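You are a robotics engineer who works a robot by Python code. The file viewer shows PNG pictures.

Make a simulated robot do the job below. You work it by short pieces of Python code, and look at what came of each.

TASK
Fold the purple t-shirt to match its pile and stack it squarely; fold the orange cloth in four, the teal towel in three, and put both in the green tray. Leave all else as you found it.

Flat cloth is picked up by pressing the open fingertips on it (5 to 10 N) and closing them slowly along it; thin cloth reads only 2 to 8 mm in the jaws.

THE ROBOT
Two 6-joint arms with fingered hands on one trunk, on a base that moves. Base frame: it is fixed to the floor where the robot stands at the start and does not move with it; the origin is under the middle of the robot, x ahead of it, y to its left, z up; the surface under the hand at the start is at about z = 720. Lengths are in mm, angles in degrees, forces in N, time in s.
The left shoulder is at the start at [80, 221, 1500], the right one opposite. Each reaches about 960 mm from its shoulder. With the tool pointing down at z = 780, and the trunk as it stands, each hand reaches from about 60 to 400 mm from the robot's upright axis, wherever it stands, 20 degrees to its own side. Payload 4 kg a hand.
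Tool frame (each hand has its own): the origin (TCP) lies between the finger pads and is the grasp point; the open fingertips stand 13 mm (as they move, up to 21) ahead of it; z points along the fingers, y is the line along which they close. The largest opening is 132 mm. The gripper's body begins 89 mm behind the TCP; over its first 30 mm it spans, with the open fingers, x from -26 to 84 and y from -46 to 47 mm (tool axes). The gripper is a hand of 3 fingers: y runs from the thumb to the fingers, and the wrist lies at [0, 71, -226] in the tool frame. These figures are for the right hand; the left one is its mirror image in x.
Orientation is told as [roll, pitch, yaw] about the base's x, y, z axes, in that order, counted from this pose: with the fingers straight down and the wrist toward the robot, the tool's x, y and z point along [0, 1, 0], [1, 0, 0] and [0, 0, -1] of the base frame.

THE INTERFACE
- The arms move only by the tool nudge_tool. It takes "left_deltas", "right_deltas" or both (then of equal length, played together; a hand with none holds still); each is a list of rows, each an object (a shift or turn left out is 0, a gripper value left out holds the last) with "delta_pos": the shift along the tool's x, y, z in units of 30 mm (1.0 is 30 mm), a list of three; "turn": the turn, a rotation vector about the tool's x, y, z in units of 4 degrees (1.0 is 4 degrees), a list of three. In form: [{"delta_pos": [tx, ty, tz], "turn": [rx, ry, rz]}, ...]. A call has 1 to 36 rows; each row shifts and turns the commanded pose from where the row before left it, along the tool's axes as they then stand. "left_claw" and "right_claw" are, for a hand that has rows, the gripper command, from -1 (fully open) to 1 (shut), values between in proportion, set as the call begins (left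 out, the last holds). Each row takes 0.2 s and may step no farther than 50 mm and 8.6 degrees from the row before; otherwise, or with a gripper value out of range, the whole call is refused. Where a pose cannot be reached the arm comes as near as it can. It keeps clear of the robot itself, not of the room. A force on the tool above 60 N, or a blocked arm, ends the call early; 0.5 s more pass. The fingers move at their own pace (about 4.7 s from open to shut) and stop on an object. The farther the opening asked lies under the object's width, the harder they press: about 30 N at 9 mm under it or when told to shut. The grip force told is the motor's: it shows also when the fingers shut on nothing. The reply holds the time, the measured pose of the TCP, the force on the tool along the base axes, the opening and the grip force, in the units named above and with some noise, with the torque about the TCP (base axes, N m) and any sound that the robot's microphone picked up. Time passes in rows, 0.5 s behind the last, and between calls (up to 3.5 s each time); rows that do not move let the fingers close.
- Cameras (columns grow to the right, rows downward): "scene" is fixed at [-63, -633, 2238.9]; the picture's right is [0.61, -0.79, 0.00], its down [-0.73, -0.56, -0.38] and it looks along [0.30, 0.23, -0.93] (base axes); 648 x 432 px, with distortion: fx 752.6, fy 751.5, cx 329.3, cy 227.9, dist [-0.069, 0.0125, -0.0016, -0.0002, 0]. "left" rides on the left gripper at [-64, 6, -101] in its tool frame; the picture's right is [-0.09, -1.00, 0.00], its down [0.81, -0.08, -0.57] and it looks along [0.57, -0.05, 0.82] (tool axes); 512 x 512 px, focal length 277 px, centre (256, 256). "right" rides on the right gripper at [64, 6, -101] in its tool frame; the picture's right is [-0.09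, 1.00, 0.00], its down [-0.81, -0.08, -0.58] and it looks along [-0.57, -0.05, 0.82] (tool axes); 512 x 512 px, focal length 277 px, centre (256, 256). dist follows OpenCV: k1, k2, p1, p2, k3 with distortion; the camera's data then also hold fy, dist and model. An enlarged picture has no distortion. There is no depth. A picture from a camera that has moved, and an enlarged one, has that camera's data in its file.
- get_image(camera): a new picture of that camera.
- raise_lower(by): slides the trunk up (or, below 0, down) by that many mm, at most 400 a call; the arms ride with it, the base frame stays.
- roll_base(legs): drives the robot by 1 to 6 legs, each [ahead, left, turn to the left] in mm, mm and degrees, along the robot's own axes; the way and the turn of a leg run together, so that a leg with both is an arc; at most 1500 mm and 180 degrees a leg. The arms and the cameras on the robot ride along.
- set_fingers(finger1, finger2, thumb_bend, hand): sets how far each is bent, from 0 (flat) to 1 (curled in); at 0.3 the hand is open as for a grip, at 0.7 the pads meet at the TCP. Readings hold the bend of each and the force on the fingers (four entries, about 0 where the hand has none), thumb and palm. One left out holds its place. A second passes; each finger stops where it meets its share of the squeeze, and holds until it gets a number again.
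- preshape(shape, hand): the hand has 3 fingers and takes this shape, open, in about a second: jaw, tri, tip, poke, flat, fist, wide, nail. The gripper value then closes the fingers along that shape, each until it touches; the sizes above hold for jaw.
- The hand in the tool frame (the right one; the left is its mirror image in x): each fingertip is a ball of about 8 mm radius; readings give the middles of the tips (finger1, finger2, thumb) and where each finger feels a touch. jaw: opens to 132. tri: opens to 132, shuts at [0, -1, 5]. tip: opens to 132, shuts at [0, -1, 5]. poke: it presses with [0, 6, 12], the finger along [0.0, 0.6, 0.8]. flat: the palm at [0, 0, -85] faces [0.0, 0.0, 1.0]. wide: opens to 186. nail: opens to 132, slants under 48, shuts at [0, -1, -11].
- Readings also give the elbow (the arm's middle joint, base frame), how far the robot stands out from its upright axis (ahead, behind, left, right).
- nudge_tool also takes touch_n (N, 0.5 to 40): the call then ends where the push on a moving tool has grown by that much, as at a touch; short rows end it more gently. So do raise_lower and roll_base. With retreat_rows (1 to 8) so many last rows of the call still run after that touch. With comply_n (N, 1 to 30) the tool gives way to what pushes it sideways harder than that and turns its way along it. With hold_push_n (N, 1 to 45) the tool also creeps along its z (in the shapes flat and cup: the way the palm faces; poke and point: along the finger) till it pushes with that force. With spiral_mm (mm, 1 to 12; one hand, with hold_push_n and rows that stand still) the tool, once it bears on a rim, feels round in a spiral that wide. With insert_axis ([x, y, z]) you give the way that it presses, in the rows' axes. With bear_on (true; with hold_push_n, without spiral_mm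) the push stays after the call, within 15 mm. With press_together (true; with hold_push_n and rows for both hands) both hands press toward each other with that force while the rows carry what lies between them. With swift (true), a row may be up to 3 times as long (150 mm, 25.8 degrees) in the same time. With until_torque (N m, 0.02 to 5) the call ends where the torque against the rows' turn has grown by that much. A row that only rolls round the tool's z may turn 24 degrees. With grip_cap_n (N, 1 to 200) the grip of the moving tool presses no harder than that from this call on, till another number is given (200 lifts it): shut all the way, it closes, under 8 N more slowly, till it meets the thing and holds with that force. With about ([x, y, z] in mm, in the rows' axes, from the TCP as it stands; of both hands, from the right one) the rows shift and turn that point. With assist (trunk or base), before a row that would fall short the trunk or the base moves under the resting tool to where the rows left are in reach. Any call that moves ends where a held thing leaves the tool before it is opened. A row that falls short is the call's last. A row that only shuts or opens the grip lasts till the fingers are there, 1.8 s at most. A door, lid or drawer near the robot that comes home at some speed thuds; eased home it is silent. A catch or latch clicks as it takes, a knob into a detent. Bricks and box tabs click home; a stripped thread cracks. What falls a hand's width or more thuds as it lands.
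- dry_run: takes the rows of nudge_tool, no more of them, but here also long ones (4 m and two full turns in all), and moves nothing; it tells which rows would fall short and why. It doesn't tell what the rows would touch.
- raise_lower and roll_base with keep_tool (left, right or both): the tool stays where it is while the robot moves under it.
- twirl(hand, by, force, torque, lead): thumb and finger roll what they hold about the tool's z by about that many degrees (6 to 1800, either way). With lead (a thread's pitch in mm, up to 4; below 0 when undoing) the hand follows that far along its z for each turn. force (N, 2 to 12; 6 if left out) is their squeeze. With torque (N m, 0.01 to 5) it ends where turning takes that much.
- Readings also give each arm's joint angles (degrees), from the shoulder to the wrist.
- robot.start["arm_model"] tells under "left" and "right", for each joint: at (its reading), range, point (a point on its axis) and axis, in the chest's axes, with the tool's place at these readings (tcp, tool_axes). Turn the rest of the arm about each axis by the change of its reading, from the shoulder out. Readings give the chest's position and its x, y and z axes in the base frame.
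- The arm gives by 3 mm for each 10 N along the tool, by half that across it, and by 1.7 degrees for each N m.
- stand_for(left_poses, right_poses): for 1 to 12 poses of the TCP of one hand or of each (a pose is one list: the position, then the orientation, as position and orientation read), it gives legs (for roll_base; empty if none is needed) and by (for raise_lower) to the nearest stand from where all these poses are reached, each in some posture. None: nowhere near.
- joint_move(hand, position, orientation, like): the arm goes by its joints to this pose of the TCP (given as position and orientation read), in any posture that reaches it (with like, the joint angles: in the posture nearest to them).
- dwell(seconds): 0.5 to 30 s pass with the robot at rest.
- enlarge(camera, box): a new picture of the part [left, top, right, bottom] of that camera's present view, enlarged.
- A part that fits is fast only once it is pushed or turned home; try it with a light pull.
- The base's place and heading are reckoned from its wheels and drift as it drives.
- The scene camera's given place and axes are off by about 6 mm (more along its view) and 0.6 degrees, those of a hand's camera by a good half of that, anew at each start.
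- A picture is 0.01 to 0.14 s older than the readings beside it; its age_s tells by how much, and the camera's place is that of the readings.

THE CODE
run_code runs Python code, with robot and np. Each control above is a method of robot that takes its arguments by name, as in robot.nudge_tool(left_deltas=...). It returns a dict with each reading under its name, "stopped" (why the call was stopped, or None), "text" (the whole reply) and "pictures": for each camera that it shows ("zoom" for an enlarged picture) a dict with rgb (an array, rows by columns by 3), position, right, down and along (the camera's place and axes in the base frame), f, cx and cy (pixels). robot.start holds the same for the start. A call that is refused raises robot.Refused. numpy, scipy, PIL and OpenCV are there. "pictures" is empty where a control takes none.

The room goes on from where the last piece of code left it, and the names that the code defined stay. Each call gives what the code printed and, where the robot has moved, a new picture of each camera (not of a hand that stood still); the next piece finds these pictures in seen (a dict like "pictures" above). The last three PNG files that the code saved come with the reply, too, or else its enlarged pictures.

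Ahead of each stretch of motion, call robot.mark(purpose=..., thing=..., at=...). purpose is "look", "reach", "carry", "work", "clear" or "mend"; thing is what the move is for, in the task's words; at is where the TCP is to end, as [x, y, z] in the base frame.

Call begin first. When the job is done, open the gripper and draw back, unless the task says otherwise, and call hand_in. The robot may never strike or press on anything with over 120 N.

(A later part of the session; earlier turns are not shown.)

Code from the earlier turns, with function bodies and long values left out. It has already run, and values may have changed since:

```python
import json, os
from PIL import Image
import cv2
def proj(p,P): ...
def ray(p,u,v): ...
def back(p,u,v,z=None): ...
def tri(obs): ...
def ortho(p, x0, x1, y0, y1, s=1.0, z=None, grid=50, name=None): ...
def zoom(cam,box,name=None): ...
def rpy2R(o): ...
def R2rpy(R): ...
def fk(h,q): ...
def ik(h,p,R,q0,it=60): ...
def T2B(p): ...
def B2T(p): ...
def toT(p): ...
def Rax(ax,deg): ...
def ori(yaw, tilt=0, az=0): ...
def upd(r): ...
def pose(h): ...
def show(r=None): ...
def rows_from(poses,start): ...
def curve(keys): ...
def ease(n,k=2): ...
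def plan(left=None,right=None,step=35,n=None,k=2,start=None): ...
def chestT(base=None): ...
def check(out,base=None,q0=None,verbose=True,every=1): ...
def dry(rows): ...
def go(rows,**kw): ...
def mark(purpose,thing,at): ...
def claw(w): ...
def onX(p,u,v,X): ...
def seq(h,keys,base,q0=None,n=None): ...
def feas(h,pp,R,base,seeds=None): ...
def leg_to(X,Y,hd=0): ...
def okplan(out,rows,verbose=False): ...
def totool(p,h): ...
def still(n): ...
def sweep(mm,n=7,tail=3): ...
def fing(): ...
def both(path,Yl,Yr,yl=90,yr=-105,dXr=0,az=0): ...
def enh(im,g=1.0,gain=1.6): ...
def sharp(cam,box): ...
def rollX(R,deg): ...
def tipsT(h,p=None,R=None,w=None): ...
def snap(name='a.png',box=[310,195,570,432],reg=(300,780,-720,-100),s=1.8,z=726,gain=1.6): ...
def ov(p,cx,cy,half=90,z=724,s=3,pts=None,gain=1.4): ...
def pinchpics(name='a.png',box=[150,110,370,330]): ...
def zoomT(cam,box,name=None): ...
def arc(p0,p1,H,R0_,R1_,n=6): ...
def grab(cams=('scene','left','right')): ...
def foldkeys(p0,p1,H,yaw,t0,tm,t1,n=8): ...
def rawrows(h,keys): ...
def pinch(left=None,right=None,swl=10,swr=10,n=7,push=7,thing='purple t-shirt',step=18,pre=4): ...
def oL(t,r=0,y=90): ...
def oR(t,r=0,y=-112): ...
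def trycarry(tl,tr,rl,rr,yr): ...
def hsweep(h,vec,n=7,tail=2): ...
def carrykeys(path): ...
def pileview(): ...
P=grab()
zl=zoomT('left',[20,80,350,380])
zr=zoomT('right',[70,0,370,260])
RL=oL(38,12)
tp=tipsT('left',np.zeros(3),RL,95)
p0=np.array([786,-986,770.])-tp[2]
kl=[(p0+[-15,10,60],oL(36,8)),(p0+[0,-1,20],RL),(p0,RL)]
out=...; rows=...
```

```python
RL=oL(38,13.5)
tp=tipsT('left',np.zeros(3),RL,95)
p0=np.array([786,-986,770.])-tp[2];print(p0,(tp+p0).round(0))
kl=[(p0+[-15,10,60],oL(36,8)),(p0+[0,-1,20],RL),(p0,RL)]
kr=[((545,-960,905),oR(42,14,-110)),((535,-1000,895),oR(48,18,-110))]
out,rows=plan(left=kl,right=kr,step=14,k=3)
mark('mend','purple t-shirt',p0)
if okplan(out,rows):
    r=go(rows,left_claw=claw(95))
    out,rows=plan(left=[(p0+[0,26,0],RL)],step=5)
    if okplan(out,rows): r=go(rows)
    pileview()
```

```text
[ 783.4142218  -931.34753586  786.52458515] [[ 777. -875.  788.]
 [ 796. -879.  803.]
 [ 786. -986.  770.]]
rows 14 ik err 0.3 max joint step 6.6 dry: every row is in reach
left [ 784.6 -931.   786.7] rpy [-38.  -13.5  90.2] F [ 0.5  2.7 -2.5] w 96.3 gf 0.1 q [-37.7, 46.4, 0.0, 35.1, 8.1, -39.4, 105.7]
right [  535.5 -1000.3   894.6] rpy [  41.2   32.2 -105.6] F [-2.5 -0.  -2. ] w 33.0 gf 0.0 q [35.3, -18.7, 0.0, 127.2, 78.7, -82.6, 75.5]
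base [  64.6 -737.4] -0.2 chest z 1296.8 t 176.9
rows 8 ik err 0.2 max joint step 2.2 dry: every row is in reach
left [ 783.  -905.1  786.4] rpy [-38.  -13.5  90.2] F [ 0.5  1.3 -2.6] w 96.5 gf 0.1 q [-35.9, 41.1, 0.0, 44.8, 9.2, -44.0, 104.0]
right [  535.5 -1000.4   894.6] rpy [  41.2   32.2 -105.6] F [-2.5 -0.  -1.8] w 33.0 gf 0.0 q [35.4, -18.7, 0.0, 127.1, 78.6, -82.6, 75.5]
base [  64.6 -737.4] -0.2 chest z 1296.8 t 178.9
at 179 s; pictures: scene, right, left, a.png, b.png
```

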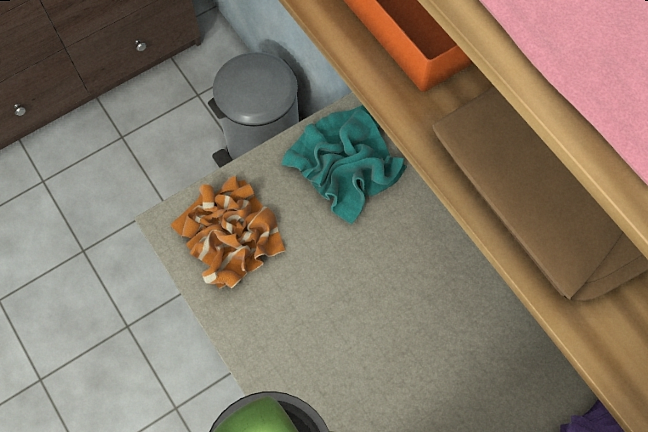

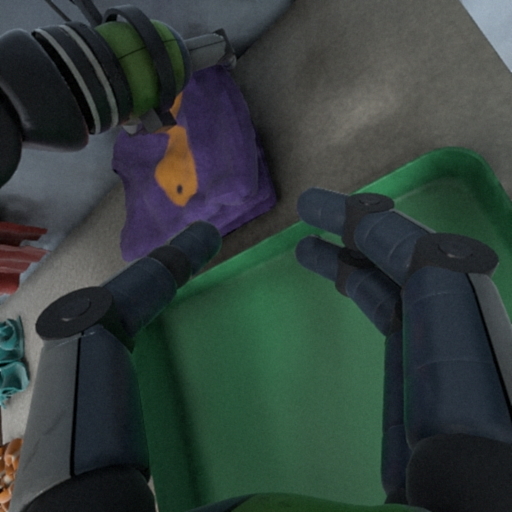

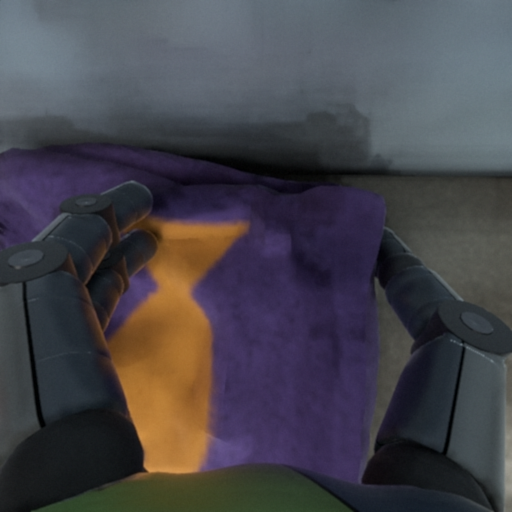

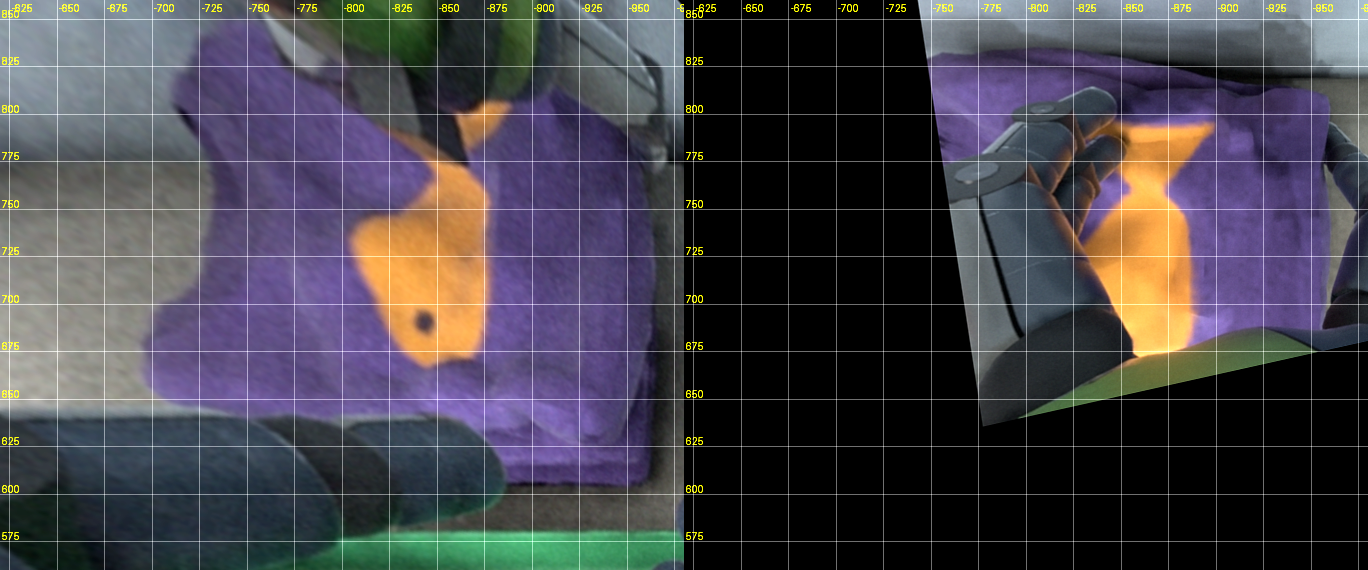

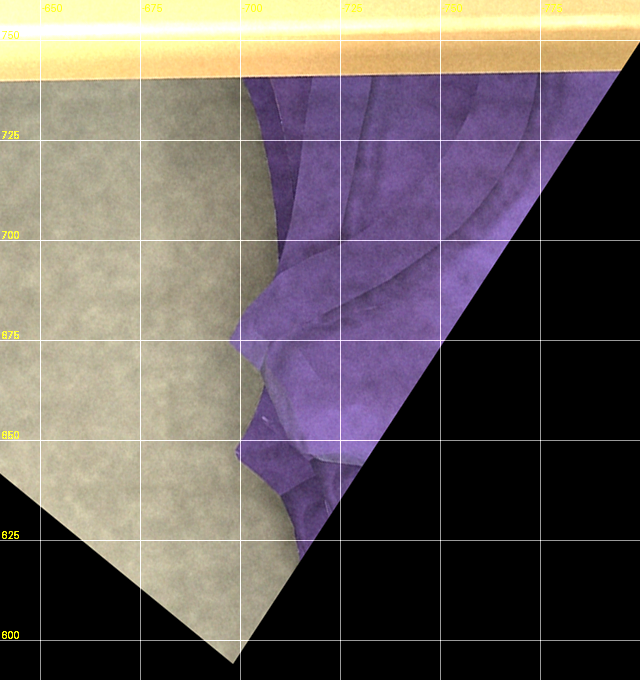

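```python
p=pose('left')[0]
out,rows=plan(left=[(p+[0,4,3],RL),(p+[0,-12,8],RL),(p+[-4,-16,40],RL),((722,-850,960),oL(30,0))],step=14,k=3)
mark('clear','purple t-shirt',(722,-850,960))
if okplan(out,rows): r=go(rows,left_claw=claw(120))
P=grab();P6=P
zl=zoomT('left',[90,80,420,410])
A=enh(ortho(zl,580,860,-1000,-660,2.2,z=778,grid=25),gain=1.9)
pile=np.array([(818,-934),(812,-724),(764,-697),(660,-698),(619,-728),(632,-939)])
def drawpoly(A,poly,x1,y1,s,col=(255,0,0)):
    cv2.polylines(A,[np.array([((y1-y)*s,(x1-x)*s) for x,y in poly],np.int32)],True,col,1);return A
Image.fromarray(drawpoly(A,pile,860,-660,2.2)).save('a.png')
zr=zoomT('right',[90,40,310,280]);Image.fromarray(enh(zr['rgb'],gain=2)).save('b.png')
```

```text
rows 19 ik err 0.3 max joint step 4.0 dry: every row is in reach
left [ 721.3 -849.9  960.4] rpy [-30.2  -0.1  89.7] F [-0.2  1.6 -2.9] w 121.6 gf 0.2 q [-29.5, 31.0, 0.0, 93.4, 22.0, -80.5, 113.3]
right [  535.6 -1000.3   894.7] rpy [  41.2   32.2 -105.6] F [-2.6 -0.2 -1.8] w 33.0 gf 0.0 q [35.4, -18.7, 0.0, 127.1, 78.6, -82.6, 75.6]
base [  64.6 -737.4] -0.2 chest z 1296.8 t 183.1
at 183 s; pictures: scene, left, a.png, b.png
```

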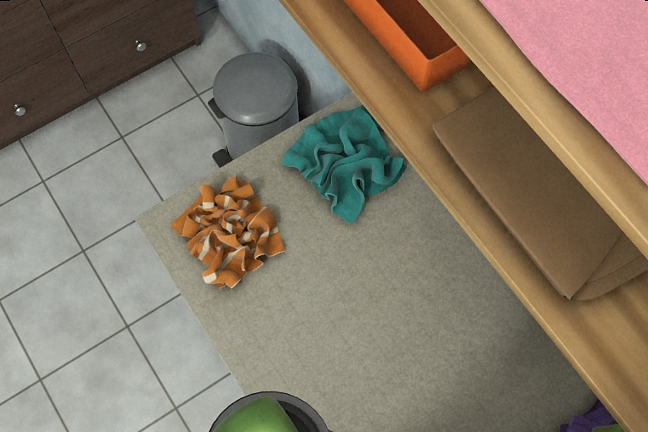

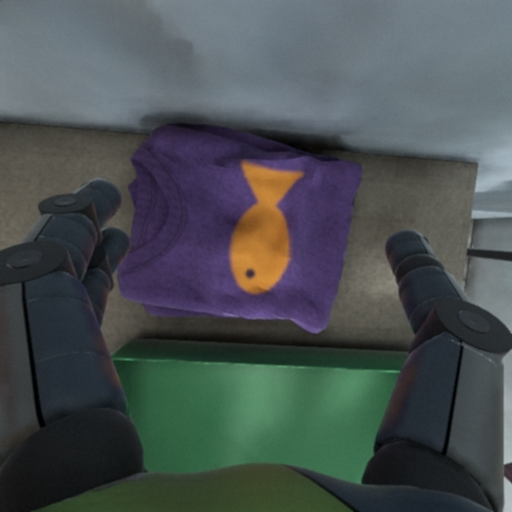

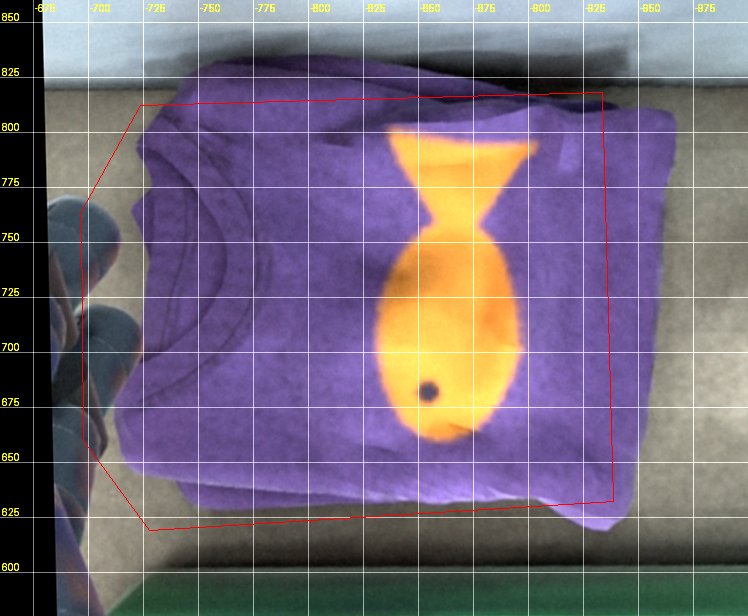

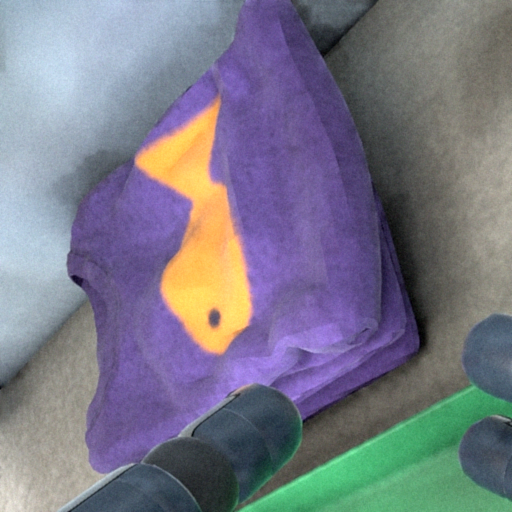

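```python
zO=zoomT('scene',[163,168,293,296]);zT=zoomT('scene',[275,98,412,230])
A=ortho(zO,190,450,-120,170,3.4,z=730,grid=50);Image.fromarray(enh(A,gain=1.4)).save('a.png')
A=ortho(zT,490,790,-120,170,3.2,z=730,grid=50);Image.fromarray(enh(A,gain=1.7)).save('b.png')
```

```text
at 183 s; pictures: a.png, b.png
```

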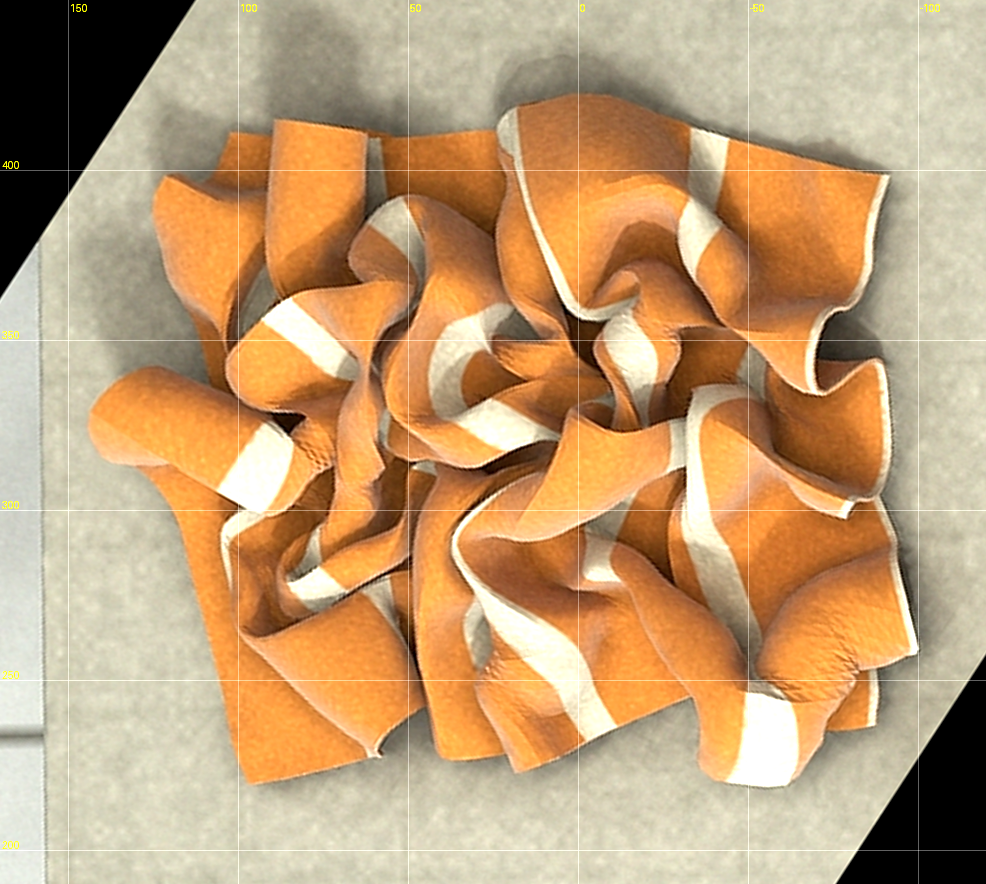

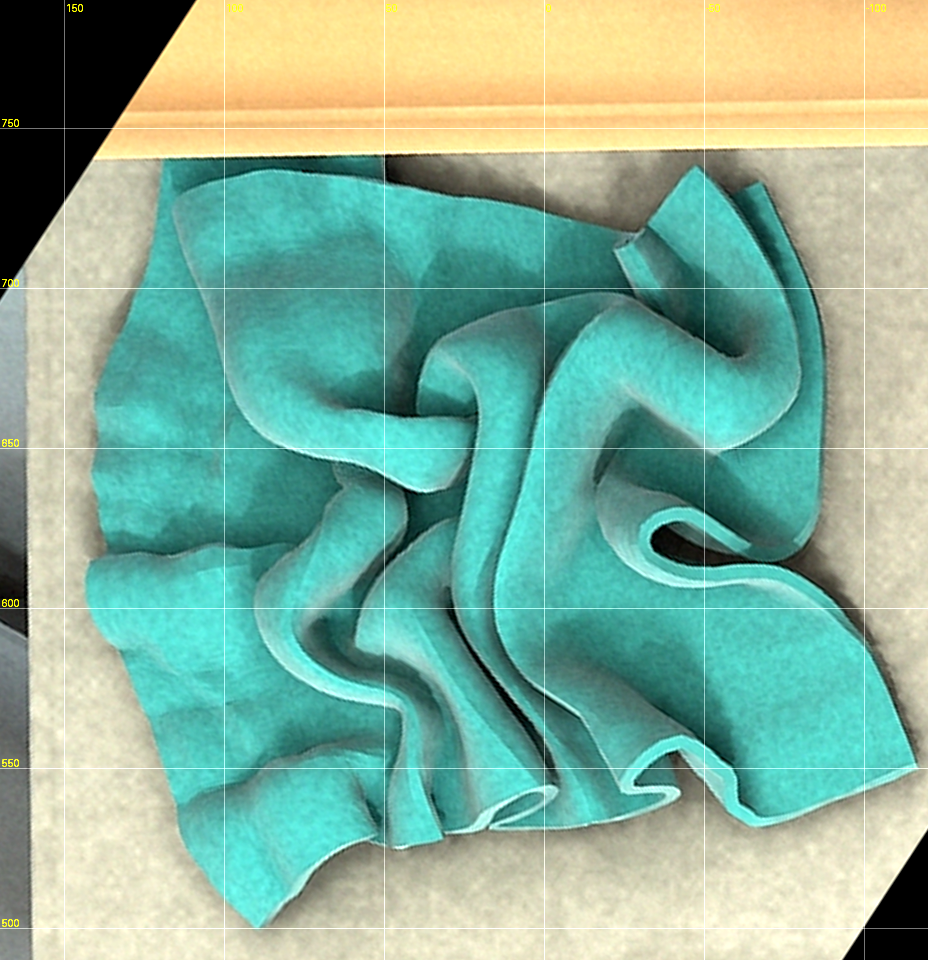

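```python
fs=sorted(os.listdir('pics'));print(len(fs),[f for f in fs if 'left' in f][:12],[f for f in fs if 'right' in f][:14])
im=Image.open('pics/'+[f for f in fs if 'left' in f][3]);print(im.info)
```

```text
550 ['000_left.json', '000_left.png', '001_left.json', '001_left.png', '011_left.json', '011_left.png', '013_left.json', '013_left.png', '020_left.json', '020_left.png', '025_left.json', '025_left.png'] ['000_right.json', '000_right.png', '001_right.json', '001_right.png', '011_right.json', '011_right.png', '013_right.json', '013_right.png', '020_right.json', '020_right.png', '025_right.json', '025_right.png', '028_right.json', '028_right.png']
{}
at 183 s; pictures: none, as the robot has not moved
```

```python
print(open('pics/025_left.json').read()[:500])
def loadp(n):
    j=json.load(open('pics/'+n+'.json'));p={k:(np.array(v) if isinstance(v,list) else v) for k,v in j.items()}
    p['rgb']=np.array(Image.open('pics/'+n+'.png').convert('RGB'));return toT(p)
L=[f[:-5] for f in fs if f.endswith('left.json') or f.endswith('right.json')]
for n in L[:30]:
    p=loadp(n);print(n,p['position'].round(0),p['along'].round(2))
```

```text
{"position": [228.9, -621.9, 967.3], "right": [-0.9685, 0.2488, 0.0006], "down": [0.2034, 0.7904, 0.5778], "along": [0.1434, 0.5598, -0.8161], "f": 277.4, "cx": 256.0, "cy": 256.0, "age_s": 0.024}
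000_left [507.  46. 967.] [-0.24  0.52 -0.82]
000_right [ 490. -300.  932.] [ 0.14 -0.56 -0.82]
001_left [507.  46. 967.] [-0.24  0.52 -0.82]
001_right [ 490. -300.  932.] [ 0.14 -0.56 -0.82]
011_left [507.  46. 967.] [-0.24  0.52 -0.82]
011_right [ 490. -300.  932.] [ 0.14 -0.56 -0.82]
013_left [508.  46. 967.] [-0.24  0.52 -0.82]
013_right [ 411. -192.  986.] [ 0.82 -0.46 -0.34]
020_left [ 421. -512.  967.] [-0.05  0.58 -0.82]
020_right [ 250. -703.  986.] [ 0.62 -0.71 -0.34]
025_left [ 421. -512.  967.] [-0.05  0.58 -0.82]
025_right [ 250. -703.  986.] [ 0.62 -0.71 -0.34]
028_left [ 437. -169.  886.] [-0.57 -0.05 -0.82]
028_right [ 447. -639.  886.] [-0.54  0.2  -0.82]
031_left [ 436. -177.  835.] [-0.57 -0.06 -0.82]
031_right [ 447. -641.  836.] [-0.54  0.2  -0.82]
035_left [ 437. -191.  834.] [-0.57 -0.06 -0.82]
035_right [ 451. -628.  833.] [-0.54  0.2  -0.82]
041_left [ 417. -192.  924.] [-0.5  -0.05 -0.86]
041_right [ 428. -628.  924.] [-0.47  0.2  -0.86]
044_left [ 417. -192.  924.] [-0.5  -0.05 -0.86]
044_right [ 428. -628.  924.] [-0.47  0.2  -0.86]
048_left [ 282. -225. 1145.] [-0.18  0.22 -0.96]
048_right [ 283. -591. 1147.] [-0.16 -0.12 -0.98]
051_left [ 282. -225. 1228.] [-0.18  0.22 -0.96]
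051_right [ 283. -591. 1230.] [-0.16 -0.12 -0.98]
055_left [ 524. -194. 1016.] [-0.18  0.05 -0.98]
055_right [ 521. -605. 1015.] [-0.16  0.05 -0.99]
060_left [ 678. -188.  883.] [-0.01 -0.   -1.  ]
060_right [ 675. -612.  883.] [ 0.02  0.1  -0.99]
at 183 s; pictures: none, as the robot has not moved
```

```python
ims=[ortho(loadp(n),-1200,700,-1300,900,0.33,z=0,grid=200) for n in('051_left','048_right')]
Image.fromarray(np.hstack(ims)).save('a.png')
ims=[ortho(loadp(n),-1200,700,-1300,900,0.33,z=0,grid=200) for n in('041_left','028_left')]
Image.fromarray(np.hstack(ims)).save('b.png')
```

```text
at 183 s; pictures: a.png, b.png
```

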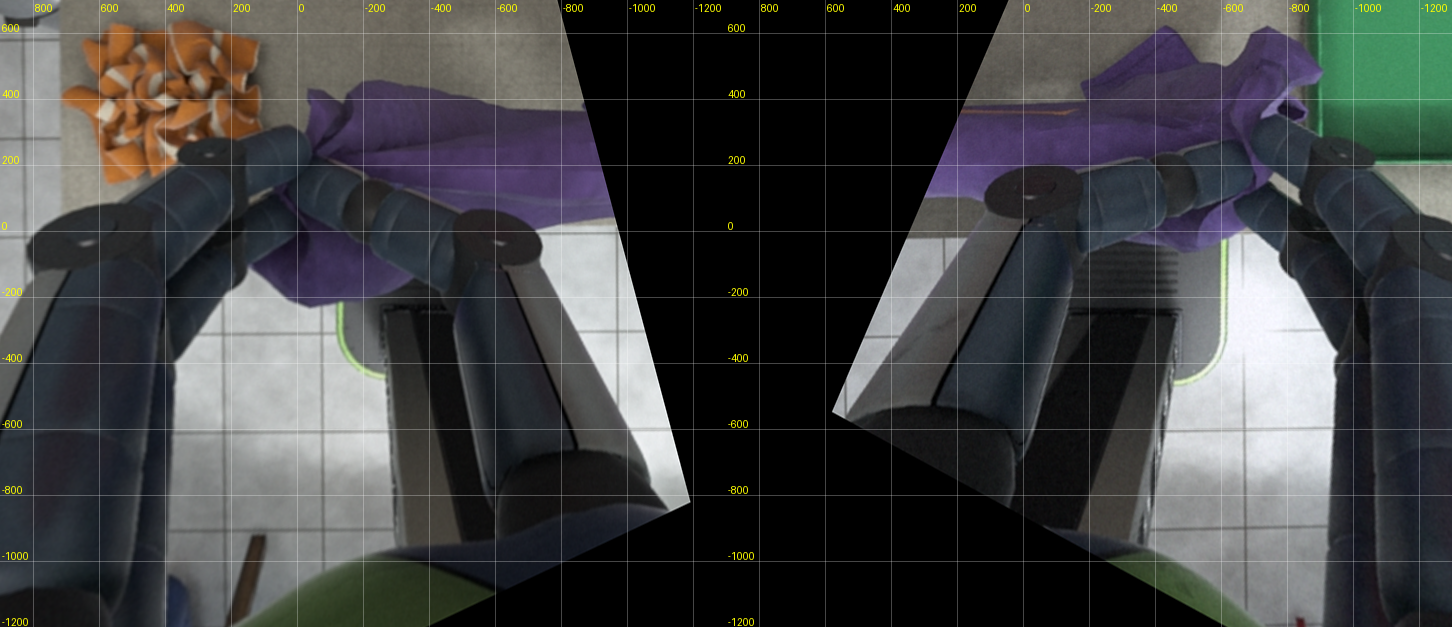

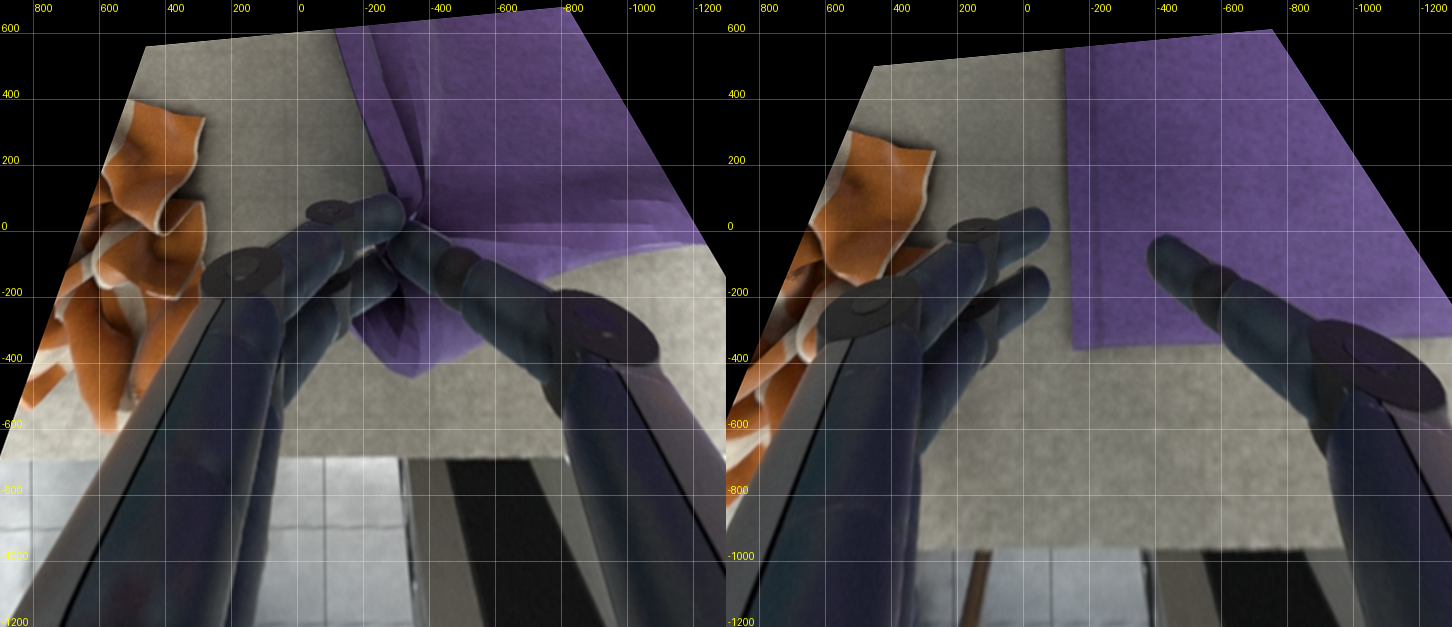

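```python
out,rows=plan(left=[((560,-720,930),ori(110,18)),((455,-612,870),ori(135,5))],right=[((510,-900,890),oR(25,8,-120)),((465,-800,870),ori(-135,5))],step=35)
mark('reach','orange cloth',(270,95,870))
if okplan(out,rows):
    r=go(rows,left_claw=claw(28),right_claw=claw(28))
    r=upd(robot.raise_lower(by=110));show(r)
    L=leg_to(-120,-30,0);print(L)
    r=upd(robot.roll_base(legs=[L]));show(r)
```

```text
rows 13 ik err 0.2 max joint step 8.6 dry: every row is in reach
left [ 454.8 -612.   869.4] rpy [ -3.4   3.8 134.9] F [ 0.2  0.3 -1. ] w 28.9 gf 0.1 q [-10.5, -15.0, 0.0, 140.0, 20.8, -85.6, 150.3]
right [ 465.  -799.9  869.7] rpy [   3.7    3.7 -134.8] F [-0.7 -0.2 -0.1] w 27.1 gf 0.1 q [-23.6, -10.2, 0.0, 135.9, 12.2, -83.4, 160.2]
base [  64.6 -737.4] -0.2 chest z 1296.8 t 186.9
left [ 454.7 -612.3  979. ] rpy [ -3.3   3.7 134.9] F [ 0.4  0.1 -0.7] w 28.9 gf 0.1 q [-10.6, -14.9, 0.0, 139.8, 20.8, -85.6, 150.4]
right [ 464.9 -800.   979.5] rpy [   3.7    3.7 -134.7] F [-0.8  0.1 -0.3] w 27.1 gf 0.1 q [-23.5, -10.1, 0.0, 135.9, 12.3, -83.5, 160.2]
base [  64.6 -737.4] -0.2 chest z 1406.8 t 188.8
[-185.82480721971143, 707.0508903889108, 0.1999999999999993]
left [279.1  78.8 979.4] rpy [ -3.3   3.8 133.4] F [-0.4 -0.  -1.4] w 28.9 gf 0.1 q [-10.7, -14.7, 0.0, 139.9, 20.7, -85.9, 150.5]
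right [ 284.4 -109.3  980.4] rpy [   3.6    3.7 -136.2] F [-0.8  0.4  0.1] w 27.1 gf 0.0 q [-23.3, -10.1, 0.0, 136.0, 12.6, -83.6, 160.1]
base [-110.   -34.6] -1.3 chest z 1406.6 t 192.5
at 193 s; pictures: scene, right, left
```

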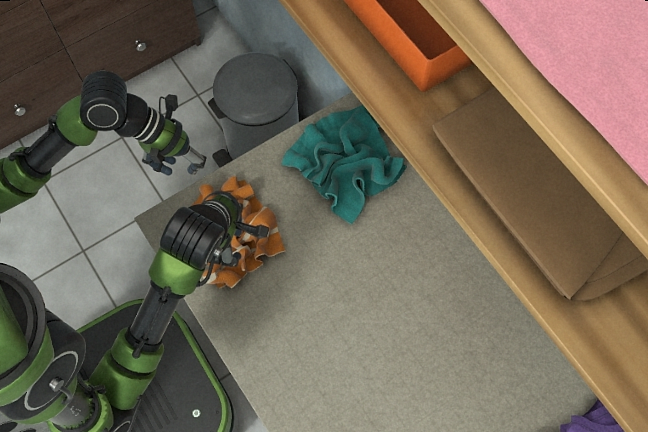

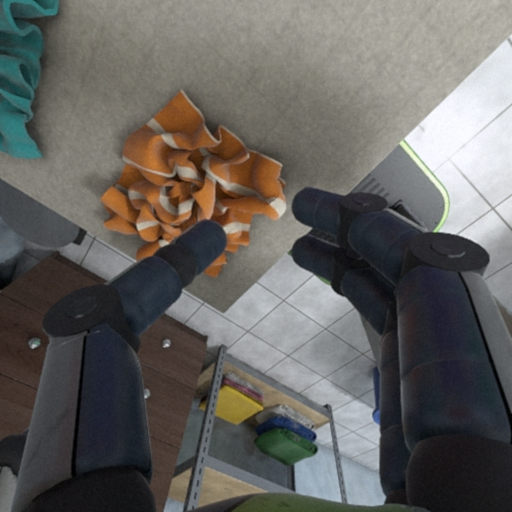

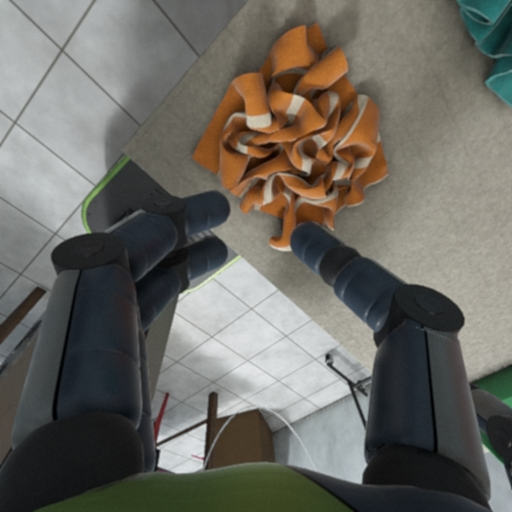

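```python
P=grab();P7=P
zl=zoomT('left',[170,10,410,250]);zr=zoomT('right',[90,80,300,290])
A=ortho(zl,170,470,-130,170,2.2,z=724,grid=50);B=ortho(zr,170,470,-130,170,2.2,z=724,grid=50)
Image.fromarray(enh(np.hstack([A,B]),gain=1.3)).save('a.png')
z1_=zoomT('right',[235,135,305,230]);z2_=zoomT('left',[265,10,360,105])
Image.fromarray(enh(np.hstack([z1_['rgb'],z2_['rgb']]),gain=1.4)).save('b.png')
z3_=zoomT('scene',[195,245,265,300],'c.png')
print('table corner',back(P['left'],124,152,720).round(0),back(P['right'],226,313,720).round(0),back(P['scene'],134,218,720).round(0))
```

```text
table corner [164. 163. 720.] [161. 163. 720.] [161. 160. 720.]
at 193 s; pictures: a.png, b.png, c.png
```

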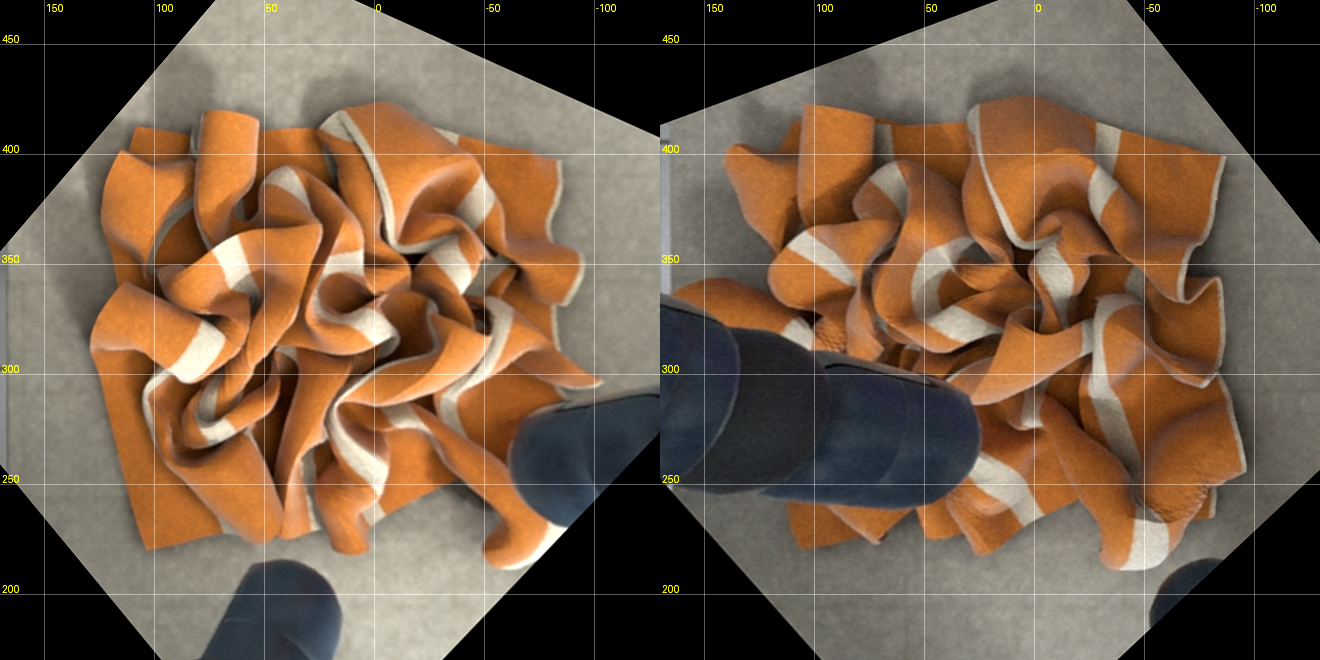

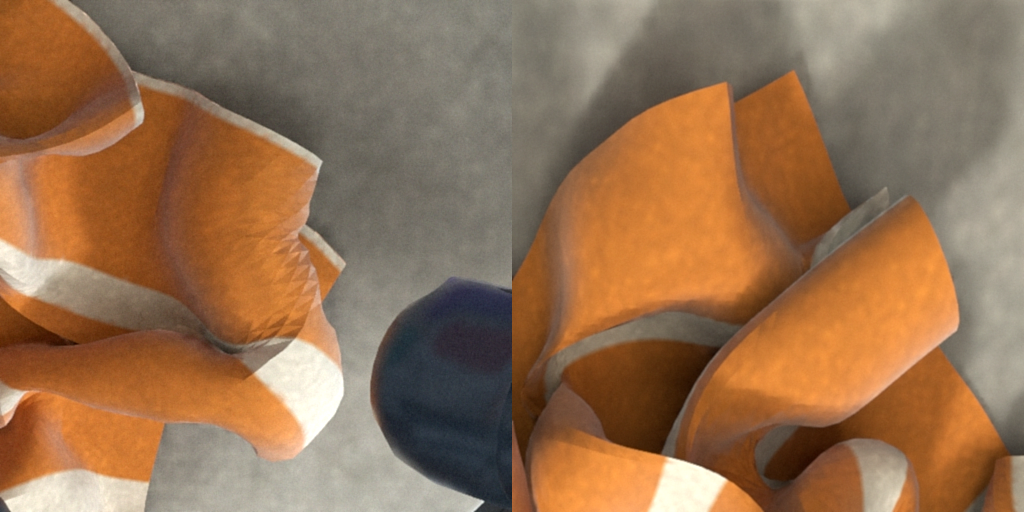

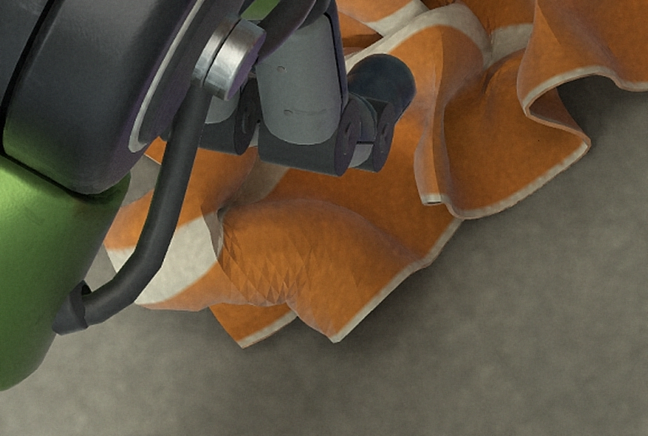

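```python
def corner_tcp(c,az,w,z,outside=2):
    o=np.array([np.cos(np.radians(az)),np.sin(np.radians(az))])
    q=np.array(c,float)+o*(outside-(w/2+7.5));return np.array([q[0],q[1],z])
RR=ori(-62);pr=corner_tcp((398.5,-85.5),-62,23,790)
out,rows=plan(right=[(pr+[-15,-12,60],ori(-85,8)),(pr,RR)],step=30)
mark('reach','orange cloth',pr)
if okplan(out,rows,True):
    r=go(rows,right_claw=claw(23))
    P=grab()
    Image.fromarray(ov(P['right'],390,-70,half=80,z=721.5,s=4,pts=tipsT('right'),gain=1.2)).save('a.png')
```

```text
r 0 [ 290. -108.  975.] q [-22.  -9. 134.  15. -83. 157.] e 0.3 elb [ -64. -265. 1032.] wr [ 220. -159. 1195.]
r 3 [328. -99. 932.] q [-19.  -5. 122.  26. -82. 137.] e 0.0 elb [ -36. -255. 1031.] wr [ 271. -161. 1153.]
r 6 [360. -89. 884.] q [-17.   0. 108.  34. -85. 115.] e 0.0 elb [  -3. -246. 1033.] wr [ 321. -158. 1107.]
r 9 [380. -80. 837.] q [-16.   6.  94.  39. -90.  96.] e 0.0 elb [  36. -237. 1039.] wr [ 368. -150. 1062.]
r 12 [390. -72. 795.] q [-16.  15.  76.  40. -97.  81.] e 0.0 elb [  87. -223. 1055.] wr [ 418. -136. 1021.]
r 13 [391. -70. 790.] q [-17.  16.  73.  39. -98.  79.] e 0.2 elb [  94. -221. 1058.] wr [ 424. -133. 1016.]
rows 14 ik err 0.3 max joint step 7.6 dry: every row is in reach
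left [279.5  76.7 979.6] rpy [ -3.3   3.7 133.4] F [-0.5 -0.4 -1.1] w 28.9 gf 0.0 q [-10.6, -14.9, 0.0, 140.0, 20.7, -85.9, 150.4]
right [390.8 -72.2 790. ] rpy [  0.   0. -62.] F [-0.4  0.1  0.3] w 22.9 gf 0.1 q [-16.9, 15.4, 0.0, 74.4, 39.3, -97.9, 80.0]
base [-112.4  -37.6] -1.6 chest z 1406.6 t 195.9
at 196 s; pictures: scene, right, a.png
```

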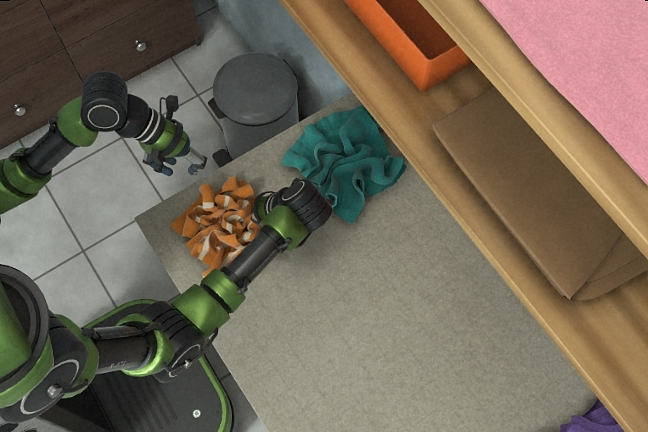

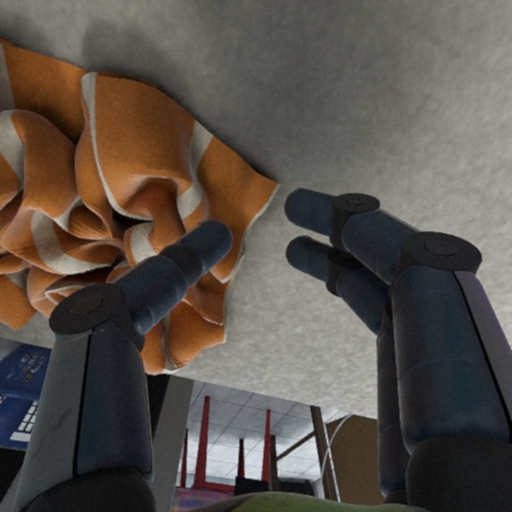

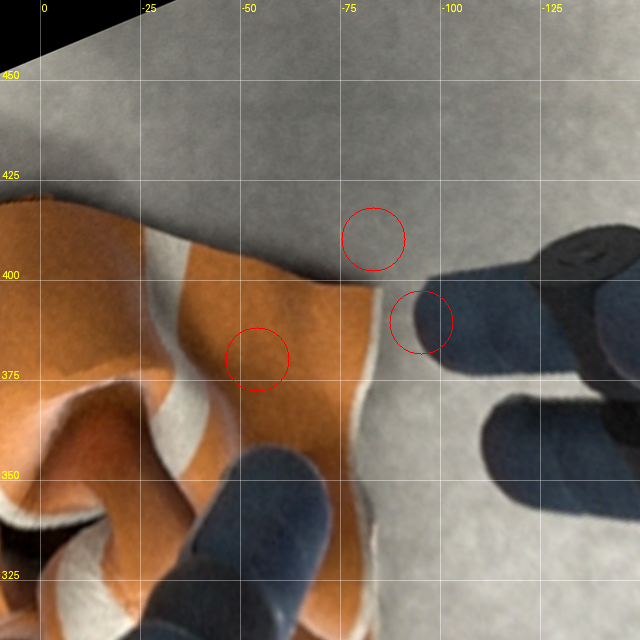

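```python
pinch(right=[((388.5,-68.5,739),RR)],swr=7,n=5,thing='orange cloth')
zr=zoomT('right',[150,110,370,330],'a.png')
```

```text
rows 5 ik err 0.3 max joint step 3.7 dry: every row is in reach
left [279.7  76.6 979.5] rpy [ -3.3   3.7 133.4] F [-0.1 -0.3 -1. ] w 28.9 gf 0.0 q [-10.6, -14.9, 0.0, 140.0, 20.7, -85.9, 150.4]
right [389.  -68.5 738.5] rpy [  0.    0.  -62.1] F [0.3 0.2 0.2] w 22.9 gf 0.0 q [-17.4, 17.1, 0.0, 63.3, 38.9, -90.2, 74.5]
base [-112.4  -37.6] -1.6 chest z 1406.6 t 197.9
left [278.8  76.6 979.6] rpy [ -3.3   3.7 133.4] F [-0.1 -0.3 -1.3] w 28.9 gf 0.1 q [-10.6, -14.9, 0.0, 139.9, 20.7, -85.8, 150.4]
right [389.5 -67.7 734.1] rpy [  0.1   0.1 -62. ] F [-1.7 -1.1 10.6] w 23.6 gf 0.1 q [-17.4, 17.7, 0.0, 61.6, 39.0, -89.3, 73.7]
base [-112.4  -37.6] -1.6 chest z 1406.9 t 199.1
left [279.7  76.8 979.4] rpy [ -3.3   3.7 133.4] F [-0.2 -0.3 -0.9] w 28.9 gf 0.1 q [-10.6, -14.8, 0.0, 140.0, 20.7, -85.9, 150.4]
right [386.7 -61.3 733.9] rpy [  0.1   0.  -62. ] F [-0.6 -0.1  4.3] w 0.0 gf 29.8 q [-18.3, 17.3, 0.0, 62.1, 39.1, -89.0, 74.5]
base [-112.3  -37.7] -1.6 chest z 1406.5 t 201.1
left [0.1, 0.1, 0.0, 0.0, 0.0, 0.0] [[-11.1, 22.5, 5.0], [12.1, 22.1, 5.0], [-0.5, -22.5, 3.6]] [None, [16.0, 7.4, 15.9], None]
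right [0.1, 0.0, 0.1, 0.1, 0.1, 0.0] [[12.1, -1.6, 5.3], [-12.4, 1.6, 4.0], [0.5, -3.3, 2.7]] [[11.4, 18.1, 13.8], [-12.8, 18.1, 13.7], [-0.8, -20.7, 14.1]]
at 201 s; pictures: scene, right, a.png
```

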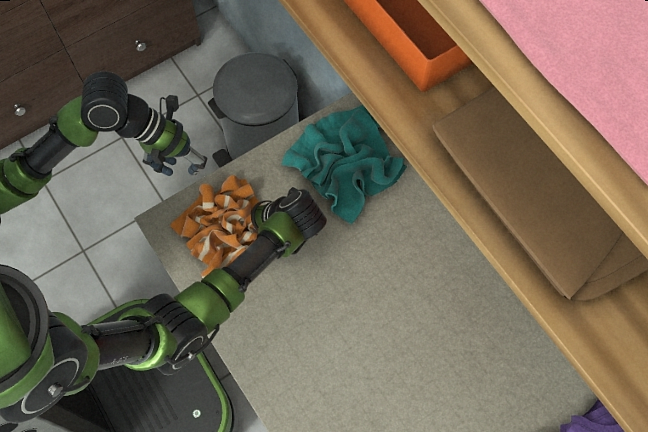

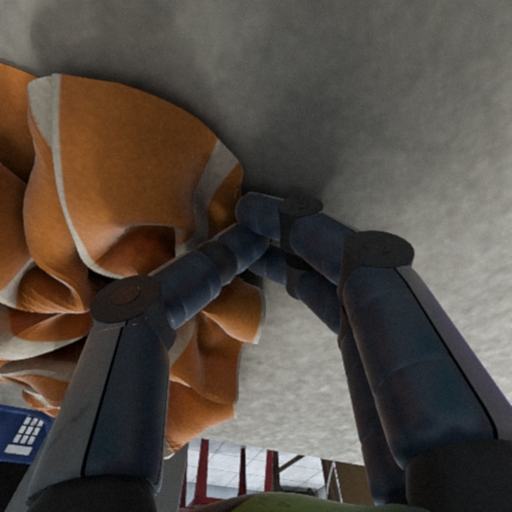

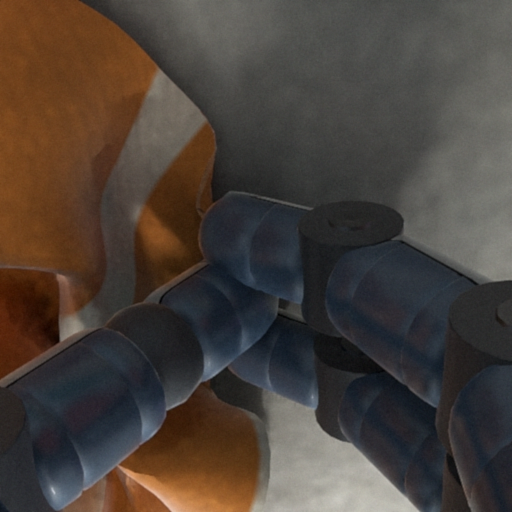

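```python
p=pose('right')[0]
out,rows=plan(right=[(p+[2,-5,18],RR),(p+[8,-35,35],RR)],step=10)
mark('work','orange cloth',p+[8,-35,35])
r=go(rows)
zr=zoomT('right',[130,110,370,350],'a.png')
```

```text
left [279.7  76.5 979.5] rpy [ -3.3   3.7 133.4] F [-0.1 -0.3 -1. ] w 28.9 gf 0.0 q [-10.6, -14.9, 0.0, 140.0, 20.7, -85.9, 150.4]
right [393.7 -96.  766.7] rpy [  0.1   0.  -62.1] F [-0.4  0.3 -0.1] w 0.0 gf 30.5 q [-14.0, 15.5, 0.0, 70.4, 38.6, -96.6, 75.3]
base [-112.4  -37.6] -1.6 chest z 1406.6 t 203.2
at 203 s; pictures: scene, right, a.png
```

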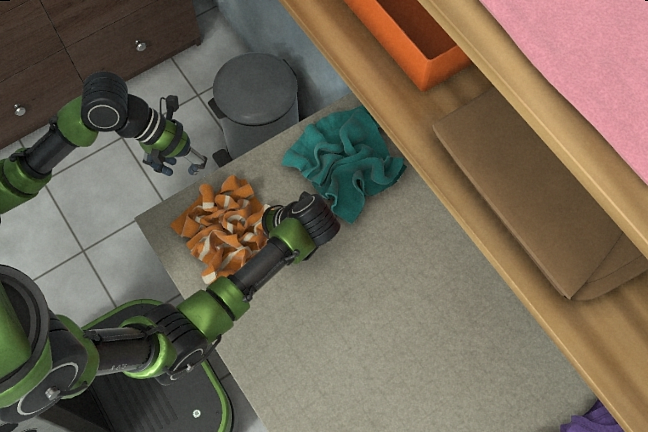

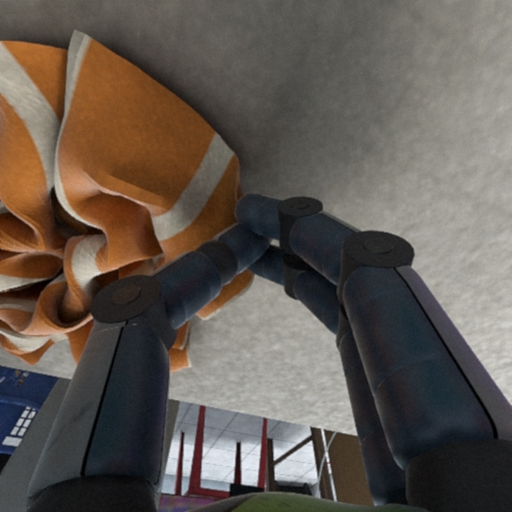

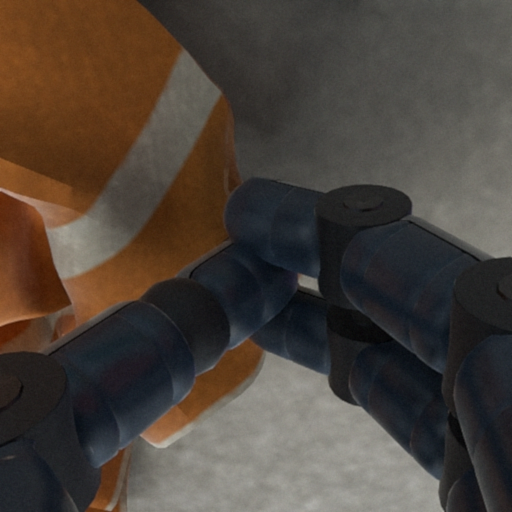

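```python
out,rows=plan(right=[((425,-200,768),ori(-68)),((440,-300,768),ori(-72))],step=18)
mark('work','orange cloth',(440,-300,768))
if okplan(out,rows): r=go(rows)
P=grab()
zs=zoomT('scene',[160,150,380,340]);zl=zoomT('left',[180,0,460,280])
A=ortho(zs,170,500,-360,170,1.6,z=724,grid=50);B=ortho(zl,170,500,-360,170,1.6,z=724,grid=50)
Image.fromarray(enh(np.vstack([A,B]),gain=1.3)).save('a.png')
```

```text
rows 14 ik err 0.2 max joint step 2.1 dry: every row is in reach
left [279.6  76.1 979.5] rpy [ -3.3   3.6 133.4] F [-0.3 -0.2 -0.9] w 28.9 gf 0.1 q [-10.6, -14.9, 0.0, 140.1, 20.7, -85.9, 150.4]
right [ 439.8 -300.3  768. ] rpy [ -0.5   0.1 -71.7] F [-0.2  0.5 -0.1] w 0.0 gf 3.0 q [10.3, 22.3, 0.0, 60.7, 34.7, -103.4, 62.0]
base [-112.4  -37.6] -1.6 chest z 1406.6 t 206.6
at 207 s; pictures: scene, right, a.png
```

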